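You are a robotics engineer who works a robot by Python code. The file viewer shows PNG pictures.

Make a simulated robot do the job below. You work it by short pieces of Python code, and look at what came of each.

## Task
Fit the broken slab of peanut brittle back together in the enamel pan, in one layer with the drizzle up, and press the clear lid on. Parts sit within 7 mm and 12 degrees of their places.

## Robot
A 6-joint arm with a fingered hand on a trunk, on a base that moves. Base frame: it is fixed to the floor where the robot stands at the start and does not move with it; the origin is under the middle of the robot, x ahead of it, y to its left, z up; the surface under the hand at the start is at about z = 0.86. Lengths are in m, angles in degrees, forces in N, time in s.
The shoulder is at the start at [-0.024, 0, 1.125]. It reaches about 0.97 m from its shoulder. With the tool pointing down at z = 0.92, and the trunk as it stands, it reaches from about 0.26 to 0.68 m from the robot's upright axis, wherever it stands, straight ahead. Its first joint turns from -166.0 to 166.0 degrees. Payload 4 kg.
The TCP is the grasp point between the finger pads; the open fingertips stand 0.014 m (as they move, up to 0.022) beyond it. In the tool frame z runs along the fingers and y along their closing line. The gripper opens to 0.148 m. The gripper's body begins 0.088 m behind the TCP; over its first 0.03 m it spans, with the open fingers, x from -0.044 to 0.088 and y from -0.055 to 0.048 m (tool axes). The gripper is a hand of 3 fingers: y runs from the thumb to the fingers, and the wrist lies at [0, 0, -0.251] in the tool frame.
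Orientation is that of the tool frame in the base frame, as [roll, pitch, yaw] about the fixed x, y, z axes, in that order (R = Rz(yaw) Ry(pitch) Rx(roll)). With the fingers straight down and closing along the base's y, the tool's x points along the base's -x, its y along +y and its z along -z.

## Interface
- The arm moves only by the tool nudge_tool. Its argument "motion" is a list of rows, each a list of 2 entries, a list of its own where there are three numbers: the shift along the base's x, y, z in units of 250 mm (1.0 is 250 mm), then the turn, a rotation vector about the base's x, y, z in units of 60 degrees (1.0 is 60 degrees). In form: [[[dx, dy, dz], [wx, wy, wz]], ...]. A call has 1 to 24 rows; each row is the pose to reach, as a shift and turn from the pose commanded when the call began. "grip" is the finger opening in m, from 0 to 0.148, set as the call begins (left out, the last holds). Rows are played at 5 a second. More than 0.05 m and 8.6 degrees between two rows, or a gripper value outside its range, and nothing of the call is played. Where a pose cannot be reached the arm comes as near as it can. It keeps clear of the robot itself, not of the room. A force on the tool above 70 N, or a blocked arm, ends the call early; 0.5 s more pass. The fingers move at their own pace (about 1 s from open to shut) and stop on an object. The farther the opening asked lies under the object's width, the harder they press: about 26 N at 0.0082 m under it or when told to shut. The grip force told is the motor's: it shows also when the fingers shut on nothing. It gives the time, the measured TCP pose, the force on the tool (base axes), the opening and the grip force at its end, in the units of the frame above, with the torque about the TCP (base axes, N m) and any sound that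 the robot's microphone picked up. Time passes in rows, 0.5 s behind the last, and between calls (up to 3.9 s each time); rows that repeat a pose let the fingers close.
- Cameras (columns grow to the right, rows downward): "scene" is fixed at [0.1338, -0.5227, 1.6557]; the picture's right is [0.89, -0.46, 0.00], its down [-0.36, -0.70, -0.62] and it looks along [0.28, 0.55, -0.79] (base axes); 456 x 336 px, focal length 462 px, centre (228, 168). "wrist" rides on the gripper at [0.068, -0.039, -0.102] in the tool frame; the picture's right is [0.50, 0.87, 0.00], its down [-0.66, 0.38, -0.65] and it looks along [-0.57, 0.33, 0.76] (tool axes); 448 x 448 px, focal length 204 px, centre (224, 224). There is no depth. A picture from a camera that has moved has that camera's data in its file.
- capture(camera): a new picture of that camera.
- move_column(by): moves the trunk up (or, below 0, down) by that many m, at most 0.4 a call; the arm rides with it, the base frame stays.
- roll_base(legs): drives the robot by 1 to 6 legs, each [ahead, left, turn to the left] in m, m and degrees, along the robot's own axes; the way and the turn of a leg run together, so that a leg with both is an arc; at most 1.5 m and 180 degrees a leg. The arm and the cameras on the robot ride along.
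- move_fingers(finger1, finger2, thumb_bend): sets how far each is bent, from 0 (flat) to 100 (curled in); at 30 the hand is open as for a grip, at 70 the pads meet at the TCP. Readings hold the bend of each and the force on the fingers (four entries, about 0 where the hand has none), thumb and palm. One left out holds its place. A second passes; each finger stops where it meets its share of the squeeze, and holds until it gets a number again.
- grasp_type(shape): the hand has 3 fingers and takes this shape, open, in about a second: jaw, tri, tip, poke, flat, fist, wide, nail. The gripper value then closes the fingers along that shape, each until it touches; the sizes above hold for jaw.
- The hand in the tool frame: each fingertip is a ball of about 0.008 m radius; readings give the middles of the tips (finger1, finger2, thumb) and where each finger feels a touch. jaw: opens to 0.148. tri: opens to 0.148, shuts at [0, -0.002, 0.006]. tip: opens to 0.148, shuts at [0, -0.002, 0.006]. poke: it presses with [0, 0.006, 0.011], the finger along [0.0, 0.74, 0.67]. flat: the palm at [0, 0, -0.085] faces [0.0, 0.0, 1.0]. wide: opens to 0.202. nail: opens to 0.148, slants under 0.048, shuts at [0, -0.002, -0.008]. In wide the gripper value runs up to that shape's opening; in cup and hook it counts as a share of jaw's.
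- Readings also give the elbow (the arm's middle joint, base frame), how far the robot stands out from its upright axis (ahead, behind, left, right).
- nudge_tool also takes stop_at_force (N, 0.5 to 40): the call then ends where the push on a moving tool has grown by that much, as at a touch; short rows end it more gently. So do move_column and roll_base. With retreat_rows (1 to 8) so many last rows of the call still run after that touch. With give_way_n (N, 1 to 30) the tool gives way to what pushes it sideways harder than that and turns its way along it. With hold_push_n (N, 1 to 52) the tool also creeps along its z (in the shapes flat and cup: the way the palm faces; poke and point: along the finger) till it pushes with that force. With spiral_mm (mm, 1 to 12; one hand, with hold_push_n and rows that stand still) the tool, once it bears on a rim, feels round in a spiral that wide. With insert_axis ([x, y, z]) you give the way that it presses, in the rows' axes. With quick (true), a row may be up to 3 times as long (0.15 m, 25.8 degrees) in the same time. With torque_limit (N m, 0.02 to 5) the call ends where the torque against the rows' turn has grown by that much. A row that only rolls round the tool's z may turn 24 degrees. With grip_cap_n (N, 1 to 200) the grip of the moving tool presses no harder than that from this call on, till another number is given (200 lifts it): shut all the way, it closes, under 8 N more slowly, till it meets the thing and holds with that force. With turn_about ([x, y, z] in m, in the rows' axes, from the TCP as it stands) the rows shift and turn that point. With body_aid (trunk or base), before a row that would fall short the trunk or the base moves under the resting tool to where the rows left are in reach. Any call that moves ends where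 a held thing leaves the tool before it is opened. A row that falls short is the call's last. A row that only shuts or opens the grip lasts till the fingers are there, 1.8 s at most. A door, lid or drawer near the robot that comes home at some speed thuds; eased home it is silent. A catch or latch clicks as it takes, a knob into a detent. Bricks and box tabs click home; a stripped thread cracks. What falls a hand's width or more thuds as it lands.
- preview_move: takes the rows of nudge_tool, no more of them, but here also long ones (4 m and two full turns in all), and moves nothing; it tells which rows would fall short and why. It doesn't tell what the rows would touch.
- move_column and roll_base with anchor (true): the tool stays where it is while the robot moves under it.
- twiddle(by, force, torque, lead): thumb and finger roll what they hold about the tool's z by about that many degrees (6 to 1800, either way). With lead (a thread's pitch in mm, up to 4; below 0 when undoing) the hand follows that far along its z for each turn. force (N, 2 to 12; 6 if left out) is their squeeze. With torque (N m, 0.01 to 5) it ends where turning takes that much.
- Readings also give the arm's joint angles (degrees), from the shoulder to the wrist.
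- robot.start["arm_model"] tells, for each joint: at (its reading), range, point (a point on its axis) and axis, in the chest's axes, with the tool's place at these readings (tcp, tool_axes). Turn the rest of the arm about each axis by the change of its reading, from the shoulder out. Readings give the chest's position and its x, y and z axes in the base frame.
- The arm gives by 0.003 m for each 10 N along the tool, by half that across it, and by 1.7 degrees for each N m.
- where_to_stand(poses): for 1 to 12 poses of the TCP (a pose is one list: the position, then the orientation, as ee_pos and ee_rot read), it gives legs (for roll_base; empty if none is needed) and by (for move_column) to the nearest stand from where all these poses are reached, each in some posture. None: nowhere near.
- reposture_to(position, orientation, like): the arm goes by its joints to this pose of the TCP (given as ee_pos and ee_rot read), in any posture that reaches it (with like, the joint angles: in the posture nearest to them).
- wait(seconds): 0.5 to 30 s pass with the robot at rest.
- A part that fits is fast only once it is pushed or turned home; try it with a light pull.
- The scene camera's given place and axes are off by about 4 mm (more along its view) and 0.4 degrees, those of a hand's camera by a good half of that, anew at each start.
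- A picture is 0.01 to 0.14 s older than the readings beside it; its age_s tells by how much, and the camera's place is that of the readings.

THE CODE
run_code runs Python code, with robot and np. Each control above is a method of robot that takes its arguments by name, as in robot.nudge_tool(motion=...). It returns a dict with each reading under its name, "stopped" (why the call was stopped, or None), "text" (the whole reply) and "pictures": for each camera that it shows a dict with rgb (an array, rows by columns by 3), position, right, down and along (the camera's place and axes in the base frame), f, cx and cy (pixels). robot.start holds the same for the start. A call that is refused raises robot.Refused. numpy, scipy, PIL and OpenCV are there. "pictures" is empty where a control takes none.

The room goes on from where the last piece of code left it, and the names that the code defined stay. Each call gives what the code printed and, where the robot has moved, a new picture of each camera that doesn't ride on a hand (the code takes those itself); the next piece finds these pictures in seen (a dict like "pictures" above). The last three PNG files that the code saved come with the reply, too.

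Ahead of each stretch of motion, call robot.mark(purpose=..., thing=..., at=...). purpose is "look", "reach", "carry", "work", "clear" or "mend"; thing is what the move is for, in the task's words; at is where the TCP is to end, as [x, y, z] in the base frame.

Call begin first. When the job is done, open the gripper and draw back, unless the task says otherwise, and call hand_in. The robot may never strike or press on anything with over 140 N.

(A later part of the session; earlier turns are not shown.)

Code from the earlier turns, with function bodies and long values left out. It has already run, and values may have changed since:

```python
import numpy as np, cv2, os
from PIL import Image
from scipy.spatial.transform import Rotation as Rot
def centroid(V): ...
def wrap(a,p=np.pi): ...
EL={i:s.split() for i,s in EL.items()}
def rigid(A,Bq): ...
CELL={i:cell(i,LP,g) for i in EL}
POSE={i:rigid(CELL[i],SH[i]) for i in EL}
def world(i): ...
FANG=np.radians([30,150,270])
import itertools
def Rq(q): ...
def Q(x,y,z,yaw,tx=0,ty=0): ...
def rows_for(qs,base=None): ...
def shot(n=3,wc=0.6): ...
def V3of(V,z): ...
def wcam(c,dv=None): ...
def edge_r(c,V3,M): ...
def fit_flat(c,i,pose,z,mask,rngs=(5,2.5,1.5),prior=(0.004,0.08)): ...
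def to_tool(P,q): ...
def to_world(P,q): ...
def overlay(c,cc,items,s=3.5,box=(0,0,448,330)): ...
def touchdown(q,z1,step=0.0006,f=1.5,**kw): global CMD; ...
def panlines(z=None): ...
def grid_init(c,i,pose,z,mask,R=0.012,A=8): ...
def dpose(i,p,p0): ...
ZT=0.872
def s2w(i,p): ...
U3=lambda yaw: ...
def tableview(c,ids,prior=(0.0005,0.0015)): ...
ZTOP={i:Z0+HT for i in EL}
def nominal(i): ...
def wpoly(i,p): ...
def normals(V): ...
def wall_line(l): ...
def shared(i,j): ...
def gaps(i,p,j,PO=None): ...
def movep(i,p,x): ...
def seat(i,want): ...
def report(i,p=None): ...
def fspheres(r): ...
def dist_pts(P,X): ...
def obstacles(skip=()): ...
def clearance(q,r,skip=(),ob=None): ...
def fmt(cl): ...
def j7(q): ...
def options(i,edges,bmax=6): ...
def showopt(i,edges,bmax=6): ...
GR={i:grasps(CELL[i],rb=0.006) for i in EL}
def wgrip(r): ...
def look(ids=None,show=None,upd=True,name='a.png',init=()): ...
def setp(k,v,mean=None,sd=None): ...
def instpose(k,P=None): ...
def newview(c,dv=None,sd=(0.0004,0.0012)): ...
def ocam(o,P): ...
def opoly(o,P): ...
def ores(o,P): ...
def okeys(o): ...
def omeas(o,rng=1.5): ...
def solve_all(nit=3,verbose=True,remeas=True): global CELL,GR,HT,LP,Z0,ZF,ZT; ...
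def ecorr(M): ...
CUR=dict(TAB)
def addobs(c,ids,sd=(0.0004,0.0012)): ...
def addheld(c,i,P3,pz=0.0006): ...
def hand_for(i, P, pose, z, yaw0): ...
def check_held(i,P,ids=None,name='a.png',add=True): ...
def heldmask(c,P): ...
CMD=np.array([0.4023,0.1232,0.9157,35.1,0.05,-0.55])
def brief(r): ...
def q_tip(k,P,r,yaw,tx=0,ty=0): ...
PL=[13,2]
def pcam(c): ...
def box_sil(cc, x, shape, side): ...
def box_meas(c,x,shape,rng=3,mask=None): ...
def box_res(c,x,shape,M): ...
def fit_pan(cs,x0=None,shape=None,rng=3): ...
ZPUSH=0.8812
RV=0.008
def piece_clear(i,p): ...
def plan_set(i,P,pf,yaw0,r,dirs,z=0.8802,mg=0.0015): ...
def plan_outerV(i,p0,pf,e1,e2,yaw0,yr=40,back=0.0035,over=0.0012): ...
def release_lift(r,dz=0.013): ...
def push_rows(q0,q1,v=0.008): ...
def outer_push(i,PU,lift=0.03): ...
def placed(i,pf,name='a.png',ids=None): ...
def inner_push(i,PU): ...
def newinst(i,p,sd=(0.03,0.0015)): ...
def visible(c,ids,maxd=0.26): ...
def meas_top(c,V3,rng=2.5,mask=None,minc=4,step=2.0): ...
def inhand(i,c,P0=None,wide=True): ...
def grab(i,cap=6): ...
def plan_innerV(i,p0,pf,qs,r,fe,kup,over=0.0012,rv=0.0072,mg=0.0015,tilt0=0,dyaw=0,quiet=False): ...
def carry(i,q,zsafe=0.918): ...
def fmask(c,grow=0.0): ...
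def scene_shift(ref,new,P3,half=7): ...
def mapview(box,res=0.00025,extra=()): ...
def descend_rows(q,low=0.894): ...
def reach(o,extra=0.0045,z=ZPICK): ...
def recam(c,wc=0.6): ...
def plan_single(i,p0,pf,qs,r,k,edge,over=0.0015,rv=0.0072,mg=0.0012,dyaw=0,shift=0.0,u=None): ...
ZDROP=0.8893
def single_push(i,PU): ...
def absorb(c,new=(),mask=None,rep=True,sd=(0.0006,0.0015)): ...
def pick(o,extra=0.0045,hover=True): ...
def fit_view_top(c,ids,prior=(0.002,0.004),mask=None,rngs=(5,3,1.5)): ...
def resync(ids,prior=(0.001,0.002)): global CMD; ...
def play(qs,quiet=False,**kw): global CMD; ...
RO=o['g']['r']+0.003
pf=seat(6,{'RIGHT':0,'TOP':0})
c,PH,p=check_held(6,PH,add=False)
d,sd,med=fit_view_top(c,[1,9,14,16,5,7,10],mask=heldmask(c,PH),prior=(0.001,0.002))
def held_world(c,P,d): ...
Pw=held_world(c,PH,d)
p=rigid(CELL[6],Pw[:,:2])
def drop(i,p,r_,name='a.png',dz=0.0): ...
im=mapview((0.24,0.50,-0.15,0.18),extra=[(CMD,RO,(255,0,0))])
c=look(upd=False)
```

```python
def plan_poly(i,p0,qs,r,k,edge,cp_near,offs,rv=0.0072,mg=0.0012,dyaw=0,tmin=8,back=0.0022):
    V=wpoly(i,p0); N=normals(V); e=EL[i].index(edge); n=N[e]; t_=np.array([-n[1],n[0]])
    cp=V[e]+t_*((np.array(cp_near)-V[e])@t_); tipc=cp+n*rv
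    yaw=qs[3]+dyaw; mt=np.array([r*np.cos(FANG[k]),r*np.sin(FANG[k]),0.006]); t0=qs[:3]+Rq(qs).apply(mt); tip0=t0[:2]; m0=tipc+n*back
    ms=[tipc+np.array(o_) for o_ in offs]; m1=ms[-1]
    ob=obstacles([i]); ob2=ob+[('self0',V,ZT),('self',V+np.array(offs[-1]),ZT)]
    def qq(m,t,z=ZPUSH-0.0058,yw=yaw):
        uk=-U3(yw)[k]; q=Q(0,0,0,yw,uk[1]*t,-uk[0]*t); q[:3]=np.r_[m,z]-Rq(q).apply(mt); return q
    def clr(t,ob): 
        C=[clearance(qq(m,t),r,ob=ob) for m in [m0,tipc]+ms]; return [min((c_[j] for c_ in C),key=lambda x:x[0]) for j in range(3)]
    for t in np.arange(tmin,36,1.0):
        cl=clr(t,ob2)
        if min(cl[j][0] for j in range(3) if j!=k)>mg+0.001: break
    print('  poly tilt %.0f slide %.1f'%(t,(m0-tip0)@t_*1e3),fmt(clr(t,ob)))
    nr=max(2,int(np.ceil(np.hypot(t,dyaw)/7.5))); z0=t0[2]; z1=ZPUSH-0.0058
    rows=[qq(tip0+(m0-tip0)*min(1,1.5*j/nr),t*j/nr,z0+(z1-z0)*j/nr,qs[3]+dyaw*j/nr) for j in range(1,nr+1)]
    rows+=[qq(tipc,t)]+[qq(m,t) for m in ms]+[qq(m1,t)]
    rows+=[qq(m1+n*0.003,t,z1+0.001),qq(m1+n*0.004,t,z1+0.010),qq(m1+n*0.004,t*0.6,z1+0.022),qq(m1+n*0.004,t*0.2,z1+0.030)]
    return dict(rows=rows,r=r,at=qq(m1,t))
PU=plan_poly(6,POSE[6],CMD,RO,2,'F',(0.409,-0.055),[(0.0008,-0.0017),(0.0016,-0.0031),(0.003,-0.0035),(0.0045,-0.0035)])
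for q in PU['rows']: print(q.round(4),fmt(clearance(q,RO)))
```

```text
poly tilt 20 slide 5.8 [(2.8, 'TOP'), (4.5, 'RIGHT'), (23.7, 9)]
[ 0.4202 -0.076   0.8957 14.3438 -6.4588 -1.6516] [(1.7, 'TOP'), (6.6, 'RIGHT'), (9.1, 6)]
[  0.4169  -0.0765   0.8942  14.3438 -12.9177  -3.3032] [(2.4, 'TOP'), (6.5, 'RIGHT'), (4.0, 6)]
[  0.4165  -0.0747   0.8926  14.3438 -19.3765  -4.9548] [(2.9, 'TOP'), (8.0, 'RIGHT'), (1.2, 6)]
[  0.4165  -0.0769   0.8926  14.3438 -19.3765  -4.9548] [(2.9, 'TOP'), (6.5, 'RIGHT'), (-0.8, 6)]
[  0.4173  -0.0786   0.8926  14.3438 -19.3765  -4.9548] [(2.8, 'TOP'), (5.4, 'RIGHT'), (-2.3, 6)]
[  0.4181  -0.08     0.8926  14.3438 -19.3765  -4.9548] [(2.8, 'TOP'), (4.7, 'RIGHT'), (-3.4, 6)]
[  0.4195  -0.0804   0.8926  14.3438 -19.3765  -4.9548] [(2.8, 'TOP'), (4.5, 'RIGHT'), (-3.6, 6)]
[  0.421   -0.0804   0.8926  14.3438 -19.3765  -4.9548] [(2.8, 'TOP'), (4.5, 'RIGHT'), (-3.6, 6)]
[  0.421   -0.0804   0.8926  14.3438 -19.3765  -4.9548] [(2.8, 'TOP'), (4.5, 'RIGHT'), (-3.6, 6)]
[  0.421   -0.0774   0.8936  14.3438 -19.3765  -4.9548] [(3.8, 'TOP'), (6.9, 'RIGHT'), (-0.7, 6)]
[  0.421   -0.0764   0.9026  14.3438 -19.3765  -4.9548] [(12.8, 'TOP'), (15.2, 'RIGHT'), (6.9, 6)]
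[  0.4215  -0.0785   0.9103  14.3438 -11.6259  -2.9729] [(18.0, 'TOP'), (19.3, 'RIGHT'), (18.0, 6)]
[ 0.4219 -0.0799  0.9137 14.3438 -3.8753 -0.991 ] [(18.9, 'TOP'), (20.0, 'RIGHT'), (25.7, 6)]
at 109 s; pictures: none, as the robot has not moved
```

```python
print(robot.preview_move(motion=rows_for(PU['rows']))['text'][:300])
r=single_push(6,PU)
c=placed(6,movep(6,POSE[6],[0.002,-0.002,0.02])); absorb(c,new=[6])
```

```text
every row is in reach
fingertips at the last pose, as now bent (base frame): [[0.454, -0.09, 0.909], [0.397, -0.104, 0.909], [0.414, -0.05, 0.906]]
t 111.7 stop None cmd [0.4219, -0.0799, 0.9137, 14.3438, -3.8753, -0.991] err [0.2, 0.0, 2.5, -0.0, -0.4, 0.0] F [0.1, 0.2, 0.2] w 0.0518 gf 0.1 bend [56.0, 56.0, 56.0] ff [0.0, 0.1, 0.1, 0.0, 0.0, 0.0] j7 55.7
  see 1 [-2.7   4.27  0.42] [0.88 0.23 1.21] 48 0.24 
  see 5 [-1.13 -0.24  0.24] [0.23 0.09 0.1 ] 126 0.56 *
  see 6 [-0.79 -1.41  0.57] [0.44 0.23 0.14] 62 0.38 *
  see 7 [-1.15 -0.46  0.08] [0.32 0.33 0.2 ] 41 0.36 *
  see 9 [-0.45 -1.11  0.43] [0.31 0.24 0.16] 69 0.28 *
  see 10 [-1.56  0.09 -1.82] [2.75 0.55 0.79] 19 0.55 
  see 14 [-1.92 -1.69 -0.14] [1.05 0.5  0.32] 24 0.46 
slab 262.3 181.3 g 0.43+-0.06 z0 0.8603 h 6.57 zf 0.8650 bt [-0.38  0.03] dM [-0.2  1.1 -2.9 -3.8  1.  -4.1] med 0.42 maxshape 0.49
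  view [ 0.6  0.5 -0.1 -0.2 -1.8 -1.2]
 piece 1 off nominal [-0.65  1.12  0.01] gaps {'BOT': [0.1, 0.1], 2: [0.1, -0.0], 16: [0.6, 0.7]}
 piece 6 off nominal [-0.43 -0.74 -0.36] gaps {'RIGHT': [-0.4, -0.6], 'TOP': [1.4, 1.1], 9: [1.8, 1.7]}
 piece 9 off nominal [-1.67 -0.27 -0.23] gaps {'RIGHT': [0.1, -0.2], 6: [1.7, 1.8], 14: [0.0, -0.2], 16: [-0.3, -0.3]}
 piece 14 off nominal [-0.72 -0.08  0.06] gaps {'BOT': [0.1, 0.1], 'RIGHT': [0.2, 0.2], 9: [-0.2, 0.0], 16: [2.3, 2.4]}
at 112 s; pictures: scene, a.png
```

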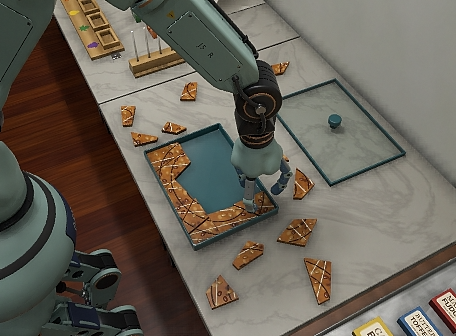

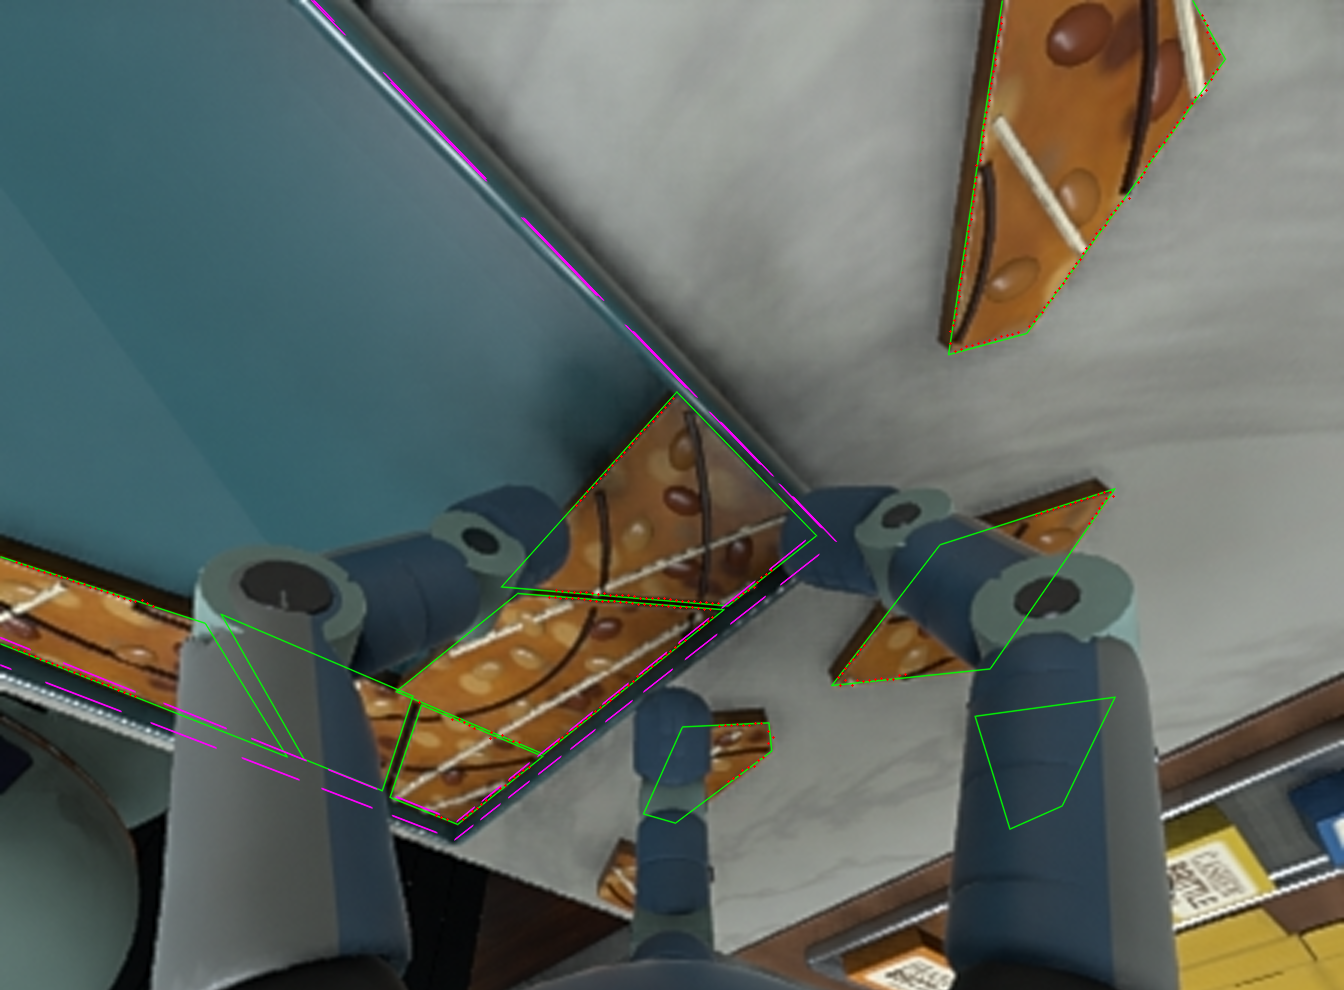

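```python
O=showopt(8,'TOP G F',8)
print(sorted(set((' '.join(sorted(EL[8][e] for e in g['es']))) for g in GR[8])))
def fullmap(extra=(),box=(0.24,0.50,-0.15,0.18),ghost=True,name='m.png'):
    im=mapview(box,extra=extra); x0,x1,y0,y1=box; res=0.00025; tp=lambda P:np.round(np.c_[(y1-P[:,1])/res,(x1-P[:,0])/res]).astype(np.int32)
    im=np.ascontiguousarray(im)
    if ghost:
        for j in EL:
            if j not in PL:
                P=wpoly(j,nominal(j)); cv2.polylines(im,[tp(P)],True,(0,110,0),1); cv2.putText(im,str(j),tuple(map(int,tp(centroid(P)[None])[0])),0,0.7,(0,110,0),2)
                for e,l in enumerate(EL[j]): cv2.putText(im,l,tuple(map(int,tp(((P[e]+P[(e+1)%len(P)])/2*0.8+0.2*centroid(P))[None])[0]-[8,-4])),0,0.4,(0,80,0),1)
    Image.fromarray(im).save(name)
fullmap([(O[0]['qs'],O[0]['g']['r'],(255,0,0))])
```

```text
0 ['TOP', 'F', 'G'] b29 r28.8 mg20 com1 yaw 86->33 pick [(21.7, 7), (78.9, 7), (58.6, 7)] place [(-4.8, 'TOP'), (2.4, 6), (32.7, 'TOP')]
1 ['G', 'TOP', 'F'] b29 r28.8 mg20 com1 yaw 206->153 pick [(58.6, 7), (21.7, 7), (78.9, 7)] place [(32.7, 'TOP'), (-4.8, 'TOP'), (2.4, 6)]
2 ['F', 'G', 'TOP'] b26 r28.7 mg22 com1 yaw -31->-84 pick [(77.6, 7), (59.8, 7), (21.0, 7)] place [(2.4, 6), (33.8, 'TOP'), (-4.8, 'TOP')]
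3 ['TOP', 'F', 'G'] b26 r28.7 mg22 com1 yaw 89->36 pick [(19.3, 7), (77.6, 7), (59.8, 7)] place [(-4.8, 'TOP'), (2.4, 6), (33.8, 'TOP')]
4 ['G', 'TOP', 'F'] b26 r28.7 mg22 com1 yaw 209->156 pick [(59.8, 7), (19.3, 7), (77.6, 7)] place [(33.8, 'TOP'), (-4.8, 'TOP'), (2.4, 6)]
5 ['F', 'G', 'TOP'] b23 r28.6 mg24 com1 yaw -28->-81 pick [(76.3, 7), (60.9, 7), (19.0, 7)] place [(2.4, 6), (34.8, 'TOP'), (-4.8, 'TOP')]
6 ['TOP', 'F', 'G'] b23 r28.6 mg24 com1 yaw 92->39 pick [(17.0, 7), (76.3, 7), (60.9, 7)] place [(-4.8, 'TOP'), (2.4, 6), (34.8, 'TOP')]
7 ['F', 'G', 'TOP'] b21 r28.7 mg25 com1 yaw -25->-78 pick [(75.0, 7), (62.0, 7), (17.1, 7)] place [(2.4, 6), (35.9, 'TOP'), (-4.8, 'TOP')]
8 ['TOP', 'F', 'G'] b21 r28.7 mg25 com1 yaw 95->42 pick [(14.8, 7), (75.0, 7), (62.0, 7)] place [(-4.8, 'TOP'), (2.4, 6), (35.9, 'TOP')]
9 ['F', 'G', 'TOP'] b24 r28.8 mg23 com0 yaw -22->-75 pick [(73.7, 7), (63.1, 7), (15.3, 7)] place [(2.4, 6), (36.9, 'TOP'), (-4.9, 'TOP')]
10 ['TOP', 'F', 'G'] b24 r28.8 mg23 com0 yaw 98->45 pick [(12.7, 7), (73.7, 7), (63.1, 7)] place [(-4.9, 'TOP'), (2.4, 6), (36.9, 'TOP')]
11 ['F', 'G', 'TOP'] b27 r29.0 mg21 com0 yaw -19->-72 pick [(72.4, 7), (64.3, 7), (13.6, 7)] place [(2.4, 6), (38.0, 'TOP'), (-4.9, 'TOP')]
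12 ['TOP', 'F', 'G'] b27 r29.0 mg21 com0 yaw 101->48 pick [(10.8, 7), (72.4, 7), (64.3, 7)] place [(-4.9, 'TOP'), (2.4, 6), (38.0, 'TOP')]
['C F G', 'F G TOP']
at 112 s; pictures: m.png
```

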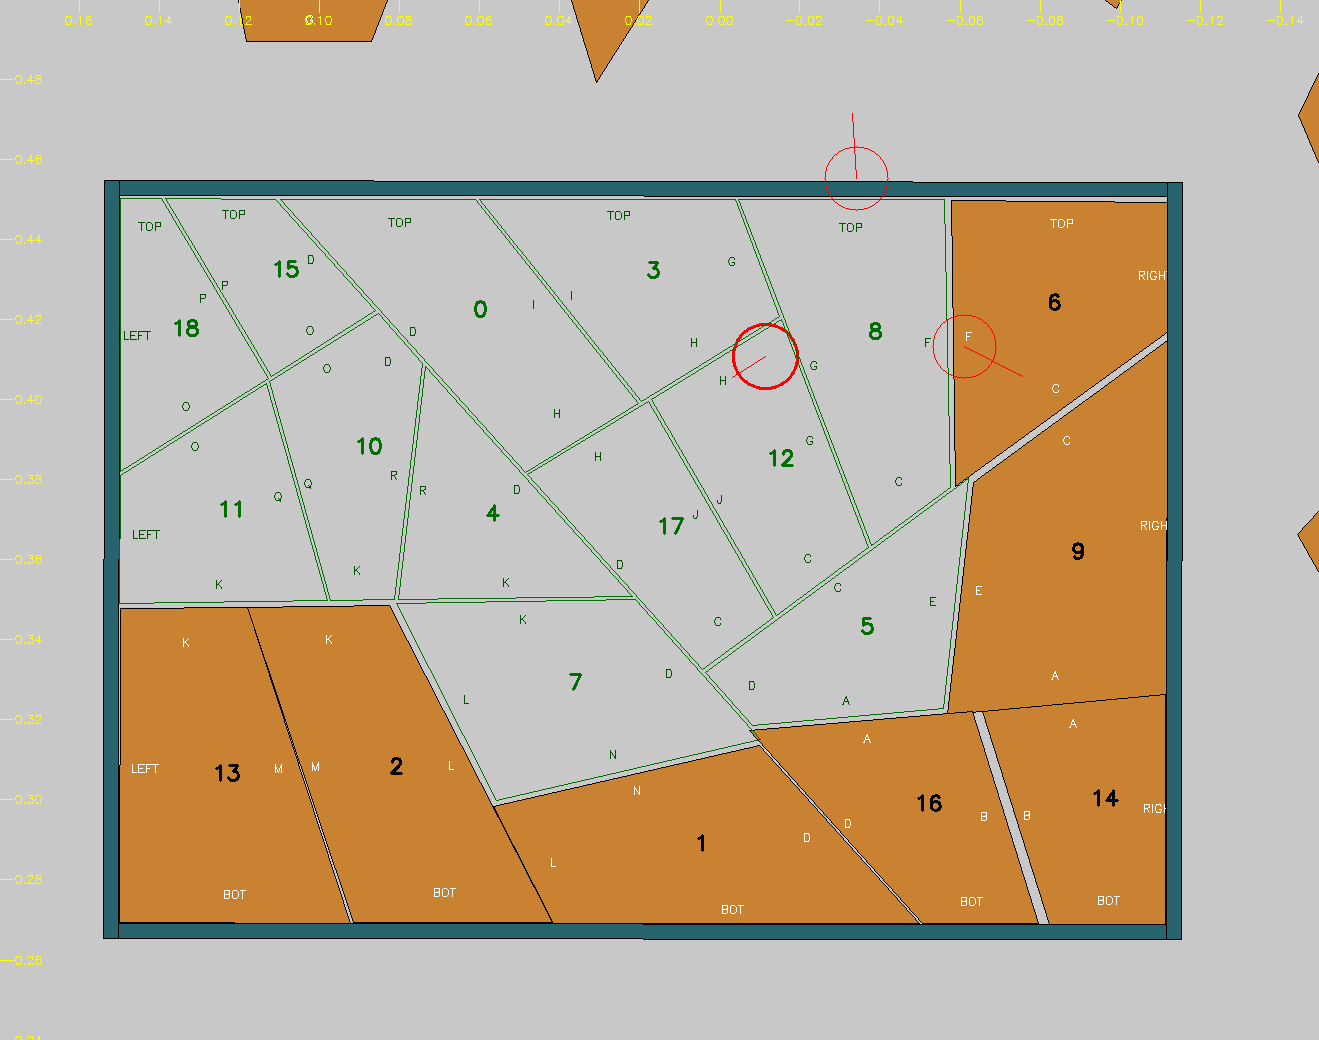

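```python
O2=showopt(8,'C F G',8)
for i in [3,18,15,0,11,10,7,5,12,17,4]:
    d={}
    for g in GR[i]:
        k=' '.join(sorted(EL[i][e] for e in g['es']))
        if k not in d or g['beta']<d[k]['beta']: d[k]=g
    print(i,{k:'b%.0f r%.0f com%.0f'%(g['beta'],g['r']*1e3,g['com']*1e3) for k,g in d.items()}, 'rot %.0f'%np.degrees(wrap(nominal(i)[0]-POSE[i][0],2*np.pi)))
```

```text
0 ['F', 'C', 'G'] b45 r26.0 mg4 com-14 yaw 29->-24 pick [(84.2, 7), (116.8, 7), (66.3, 7)] place [(2.4, 6), (11.8, 9), (37.1, 6)]
1 ['G', 'F', 'C'] b45 r26.0 mg4 com-14 yaw 149->96 pick [(63.4, 7), (84.2, 7), (116.8, 7)] place [(37.1, 6), (2.4, 6), (11.8, 9)]
2 ['F', 'C', 'G'] b42 r26.2 mg7 com-13 yaw 32->-21 pick [(81.8, 7), (116.1, 7), (66.6, 7)] place [(2.4, 6), (10.2, 9), (37.3, 6)]
3 ['G', 'F', 'C'] b42 r26.2 mg7 com-13 yaw 152->99 pick [(64.1, 7), (81.8, 7), (116.1, 7)] place [(37.3, 6), (2.4, 6), (10.2, 9)]
4 ['F', 'C', 'G'] b40 r26.5 mg9 com-12 yaw 35->-18 pick [(79.5, 7), (115.4, 7), (66.9, 7)] place [(2.4, 6), (8.6, 9), (37.4, 6)]
5 ['G', 'F', 'C'] b40 r26.5 mg9 com-12 yaw 155->102 pick [(64.8, 7), (79.5, 7), (115.4, 7)] place [(37.4, 6), (2.4, 6), (8.6, 9)]
6 ['F', 'C', 'G'] b43 r26.9 mg12 com-10 yaw 38->-15 pick [(77.0, 7), (114.7, 7), (67.1, 7)] place [(2.4, 6), (7.1, 9), (37.6, 6)]
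7 ['G', 'F', 'C'] b43 r26.9 mg12 com-10 yaw 158->105 pick [(65.5, 7), (77.0, 7), (114.7, 7)] place [(37.6, 6), (2.4, 6), (7.1, 9)]
8 ['F', 'C', 'G'] b46 r27.3 mg11 com-9 yaw 41->-12 pick [(74.6, 7), (114.0, 7), (67.3, 7)] place [(2.4, 6), (5.7, 9), (37.8, 6)]
9 ['G', 'F', 'C'] b46 r27.3 mg11 com-9 yaw 161->108 pick [(66.1, 7), (74.6, 7), (114.0, 7)] place [(37.8, 6), (2.4, 6), (5.7, 9)]
3 {'G I TOP': 'b27 r31 com7', 'H I TOP': 'b20 r29 com7'} rot 111
18 {'LEFT O P': 'b17 r23 com3', 'LEFT P TOP': 'b46 r21 com-8'} rot 41
15 {'D P TOP': 'b36 r23 com3', 'D O P': 'b25 r22 com5'} rot 83
0 {'D I TOP': 'b35 r27 com-1', 'D H I': 'b33 r27 com-6'} rot 52
11 {'K O Q': 'b16 r28 com9', 'K LEFT Q': 'b39 r32 com9'} rot -84
10 {'O Q R': 'b24 r24 com0', 'K Q R': 'b42 r22 com-8', 'D Q R': 'b48 r27 com3'} rot -15
7 {'D K N': 'b37 r35 com11', 'K L N': 'b25 r32 com11'} rot -113
5 {'A C E': 'b22 r25 com7', 'A C D': 'b46 r28 com1'} rot -107
12 {'G H J': 'b27 r26 com3', 'C G J': 'b36 r26 com1'} rot 150
17 {'D H J': 'b24 r24 com-0', 'C D J': 'b36 r23 com-5'} rot -32
4 {'D K R': 'b12 r24 com7'} rot 74
at 112 s; pictures: none, as the robot has not moved
```

```python
o=O[7]; PH=pick(o,0.0045,hover=False)
RO=o['g']['r']+0.0033
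pf=seat(8,{6:0,'TOP':0})
if PH is not None:
    S=plan_set(8,PH,pf,o['qs'][3],RO,range(100,181,10))
    for s,a,p,q in S[:4]: print(round(s*1e3),a,q.round(4),fmt(clearance(q,RO,skip=[8])))
```

```text
t 114.1 stop None cmd [0.4515, -0.2601, 0.8756, -25.3098, 0.0, 0.0] err [0.8, -0.5, 1.8, -0.2, -0.2, -0.0] F [-0.1, -0.6, -0.3] w 0.0517 gf 0.1 bend [56.0, 56.0, 56.0] ff [0.1, 0.0, 0.0, 0.1, 0.0, 0.0] j7 73.8
  see 7 [-0.44 -0.21  0.21] [0.19 0.12 0.11] 110 0.28 *
  see 8 [-0.78 -0.34 -0.6 ] [0.3  0.1  0.13] 106 0.51 *
  see 11 [ 0.74 -1.86  0.42] [1.41 0.47 0.58] 28 0.48 
slab 262.2 181.1 g 0.42+-0.06 z0 0.8603 h 6.60 zf 0.8650 bt [-0.38  0.04] dM [-0.3  1.1 -2.9 -3.9  1.1 -3.9] med 0.42 maxshape 0.15
  view [ 0.4  0.2 -0.  -0.3  0.1  0.3]
t 115.0 stop None cmd [0.4515, -0.2601, 0.8756, -25.3098, 0.0, 0.0] err [0.8, -0.5, 1.5, -0.2, -0.2, -0.0] F [0.4, 0.0, 1.1] w 0.042 gf 6.0 bend [59.0, 59.0, 58.0] ff [4.5, 4.3, 0.1, 0.0, 3.9, 0.0] j7 73.7
    touch: [[0.0183, 0.0128, 0.0066], [-0.0183, 0.013, 0.0067], [-0.0005, -0.0231, 0.007]]
[[0.0248, 0.0135, 0.0063], [-0.0247, 0.0135, 0.0057], [0.0003, -0.0288, 0.0061]]
  in hand 8 [-0.4  -0.75  0.9   0.65 -0.03 -0.29] 83 0.46 z [8.4 9.4 9.3 8.5]
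32 140 [ 4.03900e-01 -1.56000e-02  8.80200e-01 -7.79304e+01  0.00000e+00
  0.00000e+00] [(2.0, 6), (53.9, 16), (2.1, 'TOP')]
38 130 [ 4.03900e-01 -7.10000e-03  8.80200e-01 -7.79304e+01  0.00000e+00
  0.00000e+00] [(7.9, 6), (52.1, 2), (2.1, 'TOP')]
40 150 [ 3.93700e-01 -1.62000e-02  8.80200e-01 -7.79304e+01  0.00000e+00
  0.00000e+00] [(1.6, 6), (45.0, 16), (11.2, 'TOP')]
48 120 [ 4.04400e-01  5.40000e-03  8.80200e-01 -7.79304e+01  0.00000e+00
  0.00000e+00] [(16.9, 6), (41.9, 2), (1.7, 'TOP')]
at 115 s; pictures: scene, a.png, b.png
```

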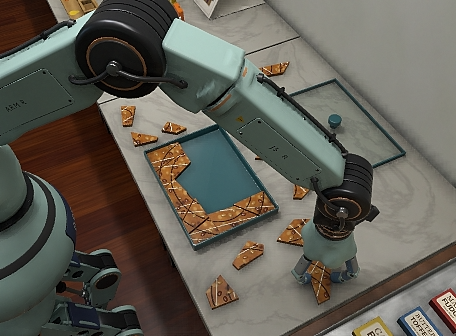

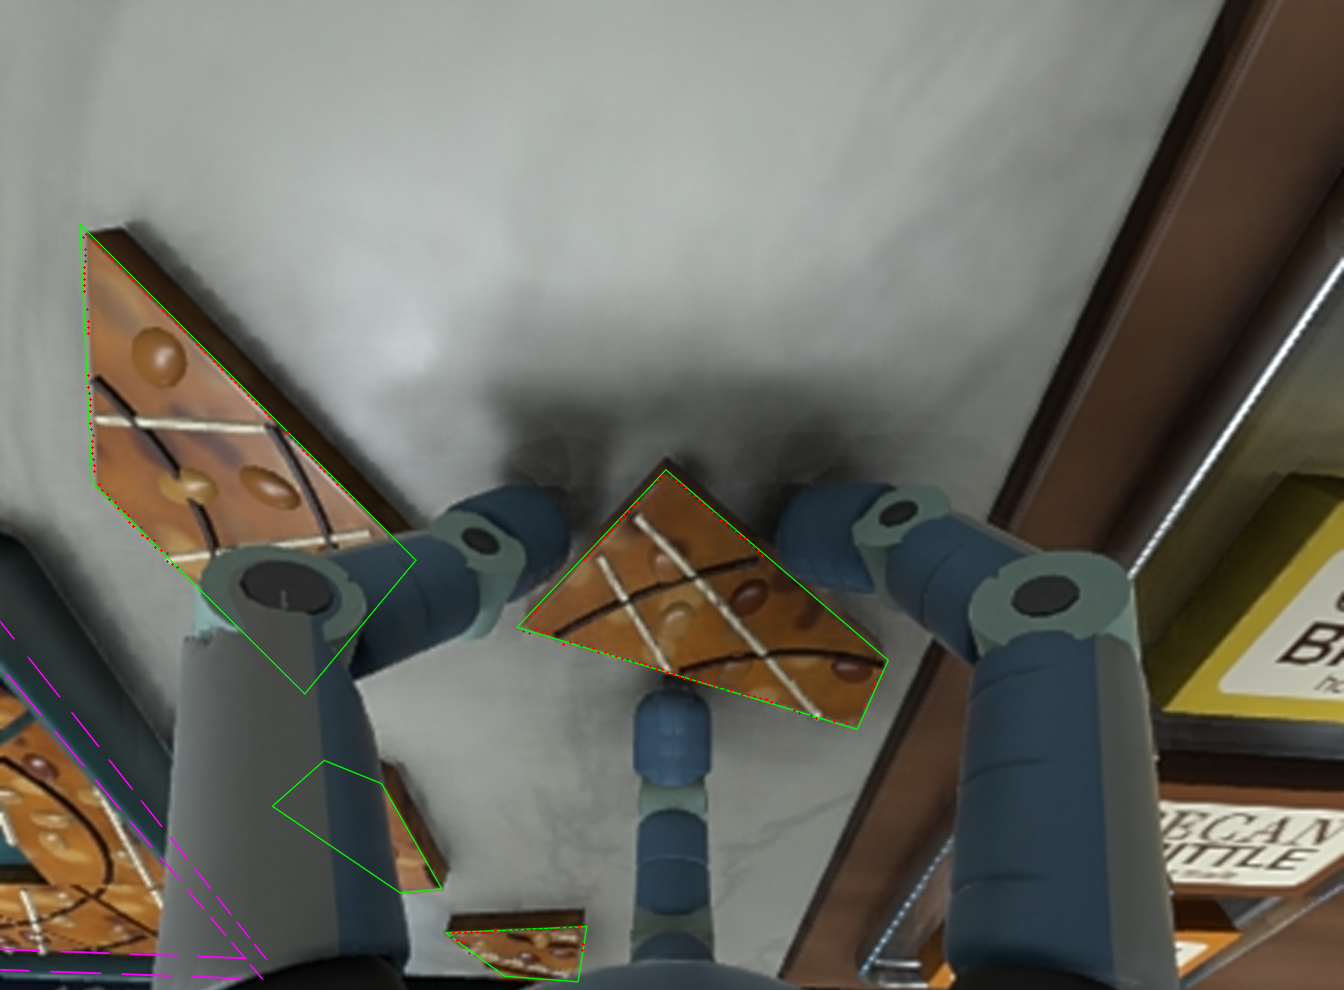

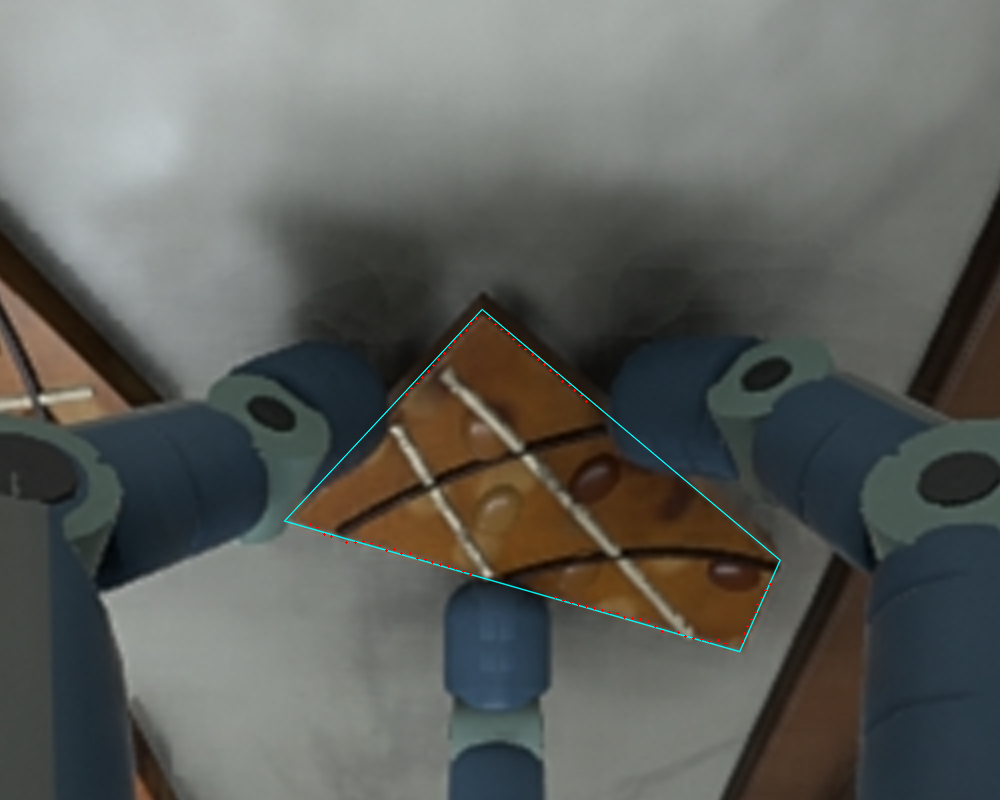

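```python
np.set_printoptions(suppress=True,linewidth=150)
s,a,p,q=S[0]
PU=plan_outerV(8,p,pf,'G','C',q[3]+20,yr=60)
if PU:
    print(PU)
    r=carry(8,q); c,PH,p=check_held(8,PH)
```

```text
outerV yaw -86 r 42 fingers (2, 0) miss 28.2 between 23.0 mg 6.7 clear 2.1 len 32.0
{'q0': array([  0.35328868,   0.01135042,   0.8812    , -85.93039589,   0.        ,   0.        ]), 'q1': array([  0.38140251,  -0.01223989,   0.8812    , -85.93039589,   0.        ,   0.        ]), 'r': np.float64(0.042), 'u': array([ 0.76604444, -0.64278761])}
t 117.8 stop None cmd [0.4039, -0.0156, 0.8802, -77.9304, 0.0, 0.0] err [-1.2, 0.3, 0.5, 0.2, -0.3, 0.3] F [-0.4, 0.5, 2.0] w 0.042 gf 5.6 bend [59.0, 59.0, 58.0] ff [5.3, 5.0, 0.0, 0.1, 3.7, 0.1] j7 148.4
    touch: [[0.019, 0.0133, 0.0068], [-0.0197, 0.012, 0.0071], [-0.0007, -0.0228, 0.0073]]
  in hand 8 [-0.12  0.2  -0.    0.4  -0.99 -0.15] 86 0.34 z [8.1 9.  9.3 9.1]
  see 13 [1.03 0.07 0.21] [1.72 0.44 0.96] 25 0.91
  see 2 [ 1.   -1.71 -0.53] [0.68 0.27 0.65] 34 0.47
  see 1 [1.58 0.49 0.42] [0.66 0.24 0.55] 48 0.67
  see 14 [ 1.75 -0.14 -0.16] [0.34 0.22 0.09] 46 0.27
  see 9 [ 0.4   0.01 -0.07] [0.09 0.08 0.05] 127 0.21
  see 6 [ 1.13 -0.35  0.19] [0.17 0.09 0.07] 108 0.34
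 piece 8 off nominal [-23.96  19.03   0.06] gaps {'TOP': [24.8, 24.9], 6: [20.6, 21.1]}
at 118 s; pictures: scene, a.png
```

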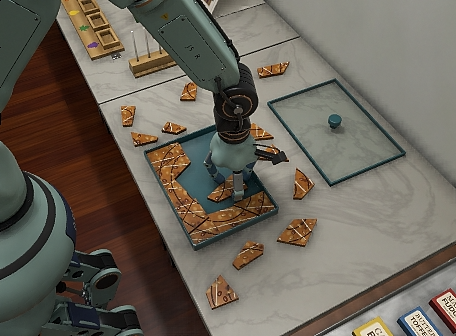

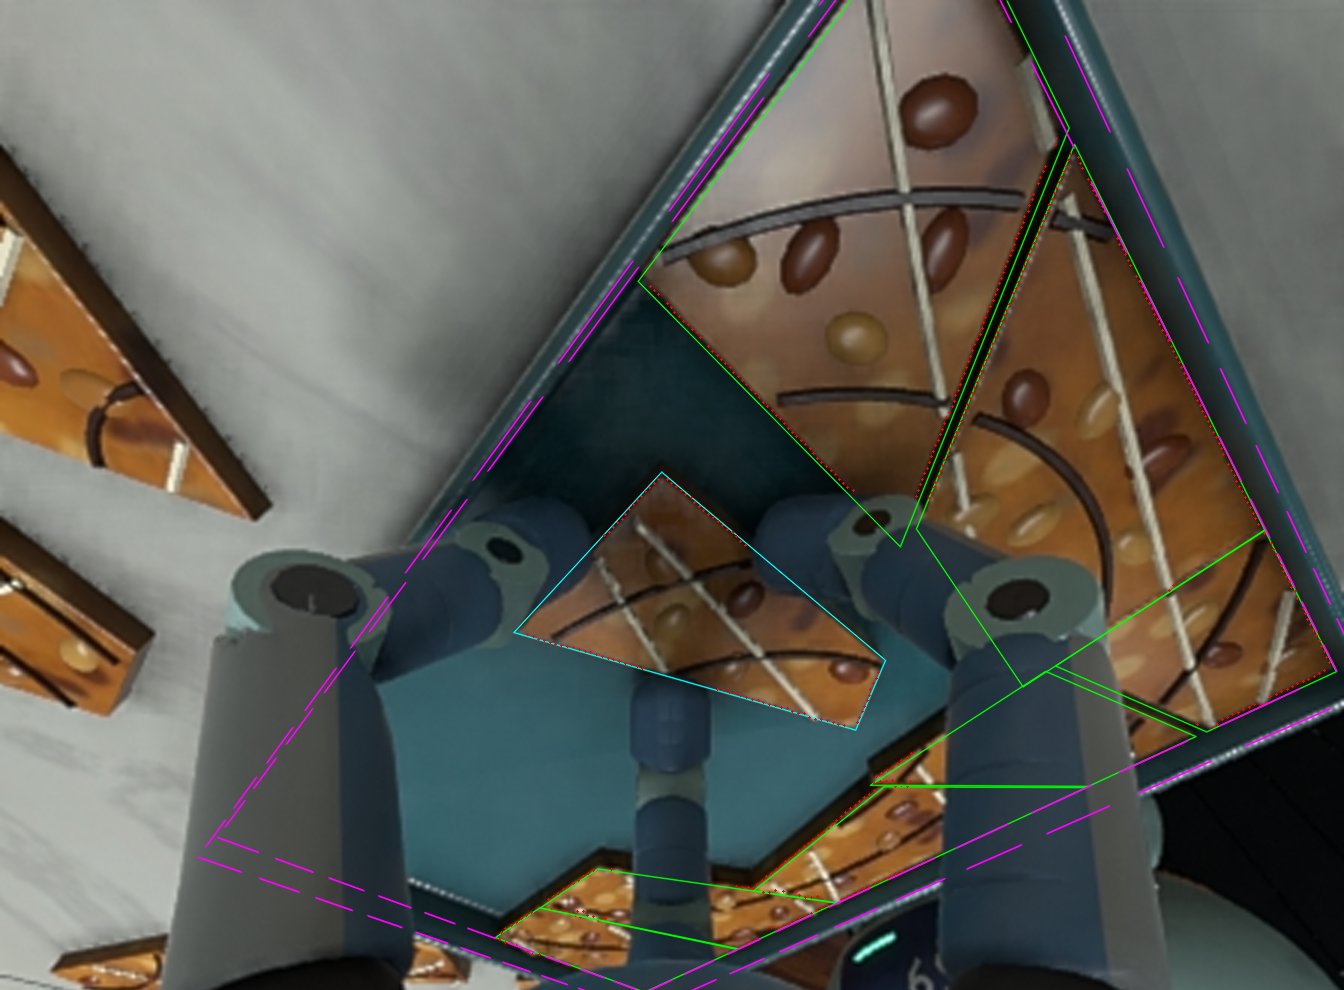

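```python
print([ (j.get('range')) for j in robot.start['arm_model']['joints']] if 'joints' in robot.start['arm_model'] else robot.start['arm_model'].keys())
def plan_guide(i,p0,pf,e1,e2,yaw0,tgt=0.003,yr=40,back=0.0035,over=0.0012,jmax=160):
    V=wpoly(i,p0); N=normals(V); com=centroid(V); d=centroid(wpoly(i,pf))-com; u=d/np.linalg.norm(d); es=[EL[i].index(e1),EL[i].index(e2)]; ob=obstacles([i]); out=[]
    for yaw in yaw0+np.arange(-yr,yr+1,2):
        U=U3(yaw)
        for k1,k2 in itertools.permutations(range(3),2):
            k3=3-k1-k2
            if U[k3]@(N[es[0]]+N[es[1]])<0.3: continue
            for r in np.arange(0.014,0.046,0.001):
                c=np.linalg.solve(N[es],[N[e]@V[e]+RV-r*N[e]@U[k] for e,k in zip(es,(k1,k2))]); cp=[c+r*U[k]-RV*N[e] for e,k in zip(es,(k1,k2))]
                mg=min(min((x-V[e])@np.array([-N[e][1],N[e][0]]),(V[(e+1)%len(V)]-x)@np.array([-N[e][1],N[e][0]])) for x,e in zip(cp,es))
                if mg<0.005: continue
                s=[(x-com)[0]*u[1]-(x-com)[1]*u[0] for x in cp]; s1=s[0]*np.sign(s[1])
                b=np.linalg.solve(N[es],[back*0.8]*2)
                q0=Q(*(c+b),ZPUSH,yaw); qc=Q(*c,ZPUSH,yaw); q1=Q(*(c+d+u*over),ZPUSH,yaw)
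                if max(abs(j7(q0)),abs(j7(q1)))>jmax: continue
                out.append((abs(s1-tgt)*1e3+0.04*abs(yaw-yaw0)-0.3*min(mg*1e3,10),yaw,r,q0,q1,(k1,k2),s1,mg,qc))
    out.sort(key=lambda x:x[0])
    for x in out:
        cl=min(min(dd for dd,_ in clearance(q,x[2],ob=ob)) for q in (x[3],x[4],(x[3]+x[4])/2))
        if cl>0.0015: print('  guide yaw %.0f r %.0f fingers %s s1 %.1f mg %.1f clear %.1f j7 %.0f'%(x[1],x[2]*1e3,x[5],x[6]*1e3,x[7]*1e3,cl*1e3,j7(x[3])),'len %.1f'%(np.linalg.norm(d)*1e3)); return dict(q0=x[3],q1=x[4],r=x[2],u=u,qc=x[8])
d_,sd_,med_=fit_view_top(c,[6,9,14,1],(0.001,0.002)) if False else (None,None,None)
PU=plan_guide(8,p,pf,'G','C',CMD[3],yr=60)
POSE[8]=p; ZTOP[8]=ZT
if PU: fullmap([(PU['q0'],PU['r'],(255,0,0)),(PU['q1'],PU['r'],(0,0,255))],ghost=False)
```

```text
dict_keys(['at', 'range', 'point', 'axis', 'slides', 'tcp', 'tool_axes'])
  guide yaw -78 r 26 fingers (2, 0) s1 2.2 mg 6.2 clear 1.5 j7 150 len 32.2
at 118 s; pictures: m.png
```

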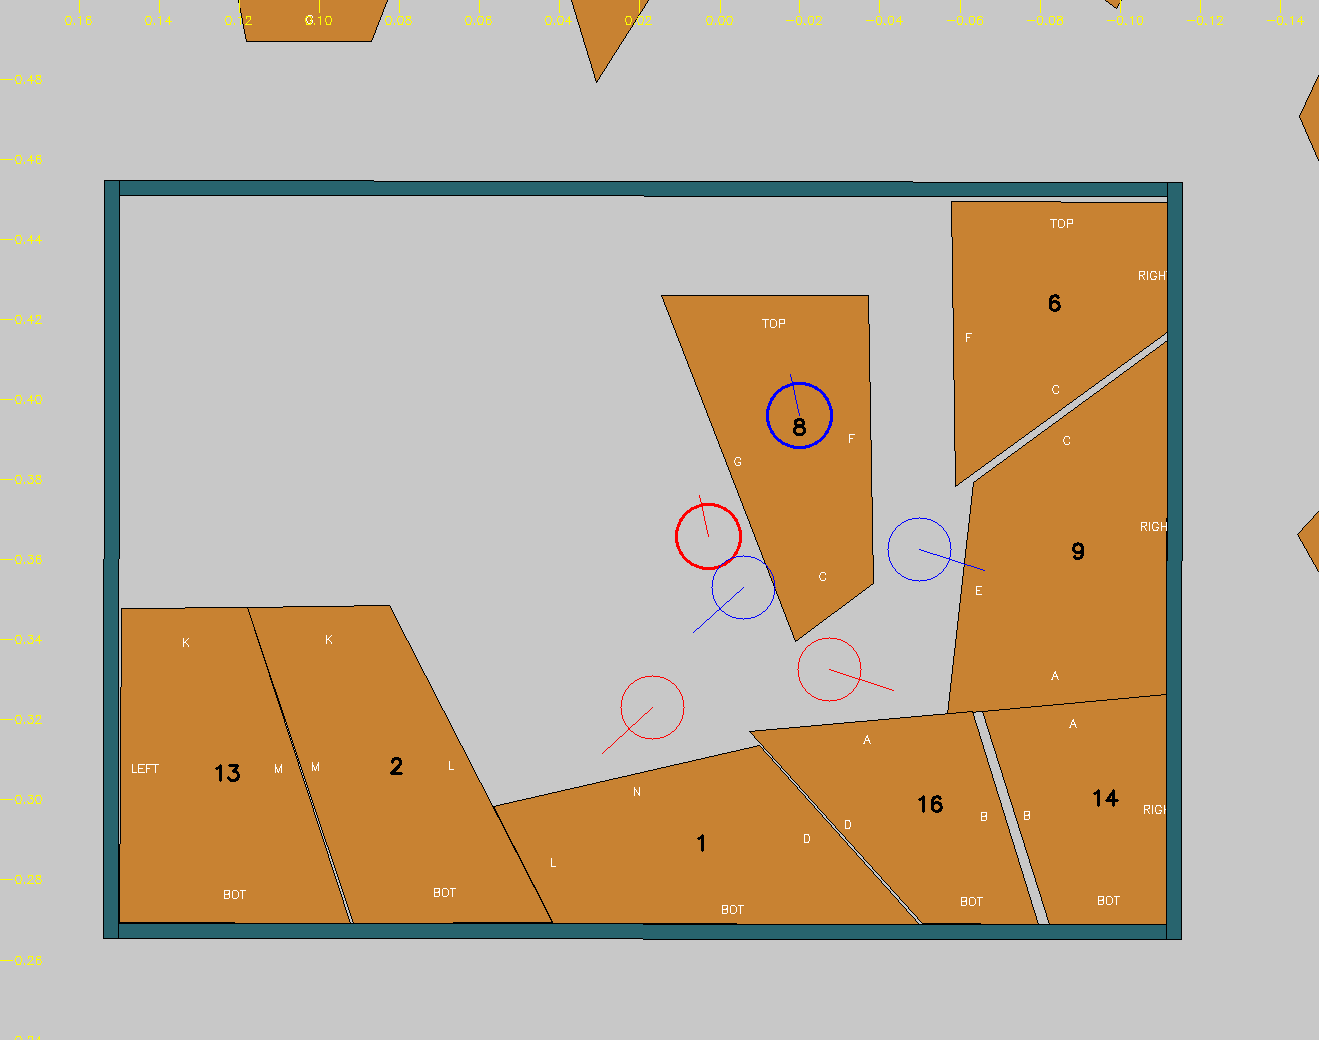

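```python
r=release_lift(RO); r=outer_push(8,PU)
c=placed(8,pf); absorb(c,new=[8])
```

```text
t 119.1 stop None cmd [0.4039, -0.0156, 0.8932, -77.9304, 0.0, 0.0] err [-0.5, -0.5, 0.4, 0.2, -0.4, 0.2] F [0.1, 0.0, 0.2] w 0.0471 gf 0.1 bend [57.0, 57.0, 58.0] ff [0.0, 0.0, 0.0, 0.0, 0.0, 0.1] j7 148.5
t 122.7 stop None cmd [0.3669, -0.0219, 0.9112, -77.9304, 0.0, 0.0] err [-0.0, 0.5, 0.6, 0.2, -0.4, 0.2] F [0.2, -0.3, 0.3] w 0.0365 gf 0.2 bend [60.0, 61.0, 60.0] ff [0.0, 0.0, 0.0, 0.1, 0.0, 0.0] j7 145.6
  see 1 [-0.42  0.39  0.17] [0.51 0.2  0.36] 54 0.31 *
  see 2 [ 0.05 -0.26 -0.13] [1.19 0.42 0.44] 39 0.55 
  see 6 [ 0.2  -0.27  0.49] [0.17 0.09 0.06] 140 0.48 *
  see 8 [-0.97  0.3   1.16] [0.13 0.06 0.06] 187 0.46 *
  see 9 [-1.08  0.22  0.07] [0.11 0.09 0.05] 150 0.4 *
  see 10 [-0.66  0.12  0.01] [0.27 0.14 0.08] 38 0.21 *
  see 13 [-0.46  1.12  0.08] [0.95 0.76 0.35] 45 0.54 
  see 14 [-0.3   0.01 -0.27] [0.36 0.22 0.1 ] 49 0.55 *
  see 16 [ 0.43 -0.17  0.53] [1.77 0.97 0.48] 19 0.32 
slab 262.3 180.9 g 0.43+-0.06 z0 0.8603 h 6.60 zf 0.8649 bt [-0.39  0.09] dM [-0.4  1.1 -2.9 -3.9  1.5 -4. ] med 0.42 maxshape 0.56
  view [ 0.3  0.1  0.2 -0.7  1.   1.3]
 piece 1 off nominal [-0.99  0.97 -0.03] gaps {'BOT': [-0.0, -0.1], 2: [0.1, -0.0], 16: [0.6, 0.7]}
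 piece 2 off nominal [-0.78  0.29  0.2 ] gaps {'BOT': [0.1, 0.3], 1: [-0.0, 0.1], 13: [0.2, 0.8]}
 piece 6 off nominal [ 0.18 -0.91  0.57] gaps {'RIGHT': [-0.7, -0.4], 'TOP': [0.5, 1.0], 8: [1.1, 0.3], 9: [1.8, 2.5]}
 piece 8 off nominal [ 0.18 -1.12  1.24] gaps {'TOP': [0.4, 1.5], 6: [0.3, 1.1]}
 piece 9 off nominal [-2.01 -0.2  -0.1 ] gaps {'RIGHT': [0.1, -0.0], 6: [2.5, 1.8], 14: [0.0, -0.0], 16: [-0.4, -0.3]}
 piece 14 off nominal [-1.14 -0.33 -0.  ] gaps {'BOT': [-0.2, -0.2], 'RIGHT': [-0.0, -0.1], 9: [-0.0, 0.0], 16: [2.4, 2.5]}
 piece 16 off nominal [-0.86  1.41 -0.14] gaps {'BOT': [0.1, 0.0], 1: [0.7, 0.6], 9: [-0.3, -0.4], 14: [2.5, 2.4]}
at 123 s; pictures: scene, a.png
```

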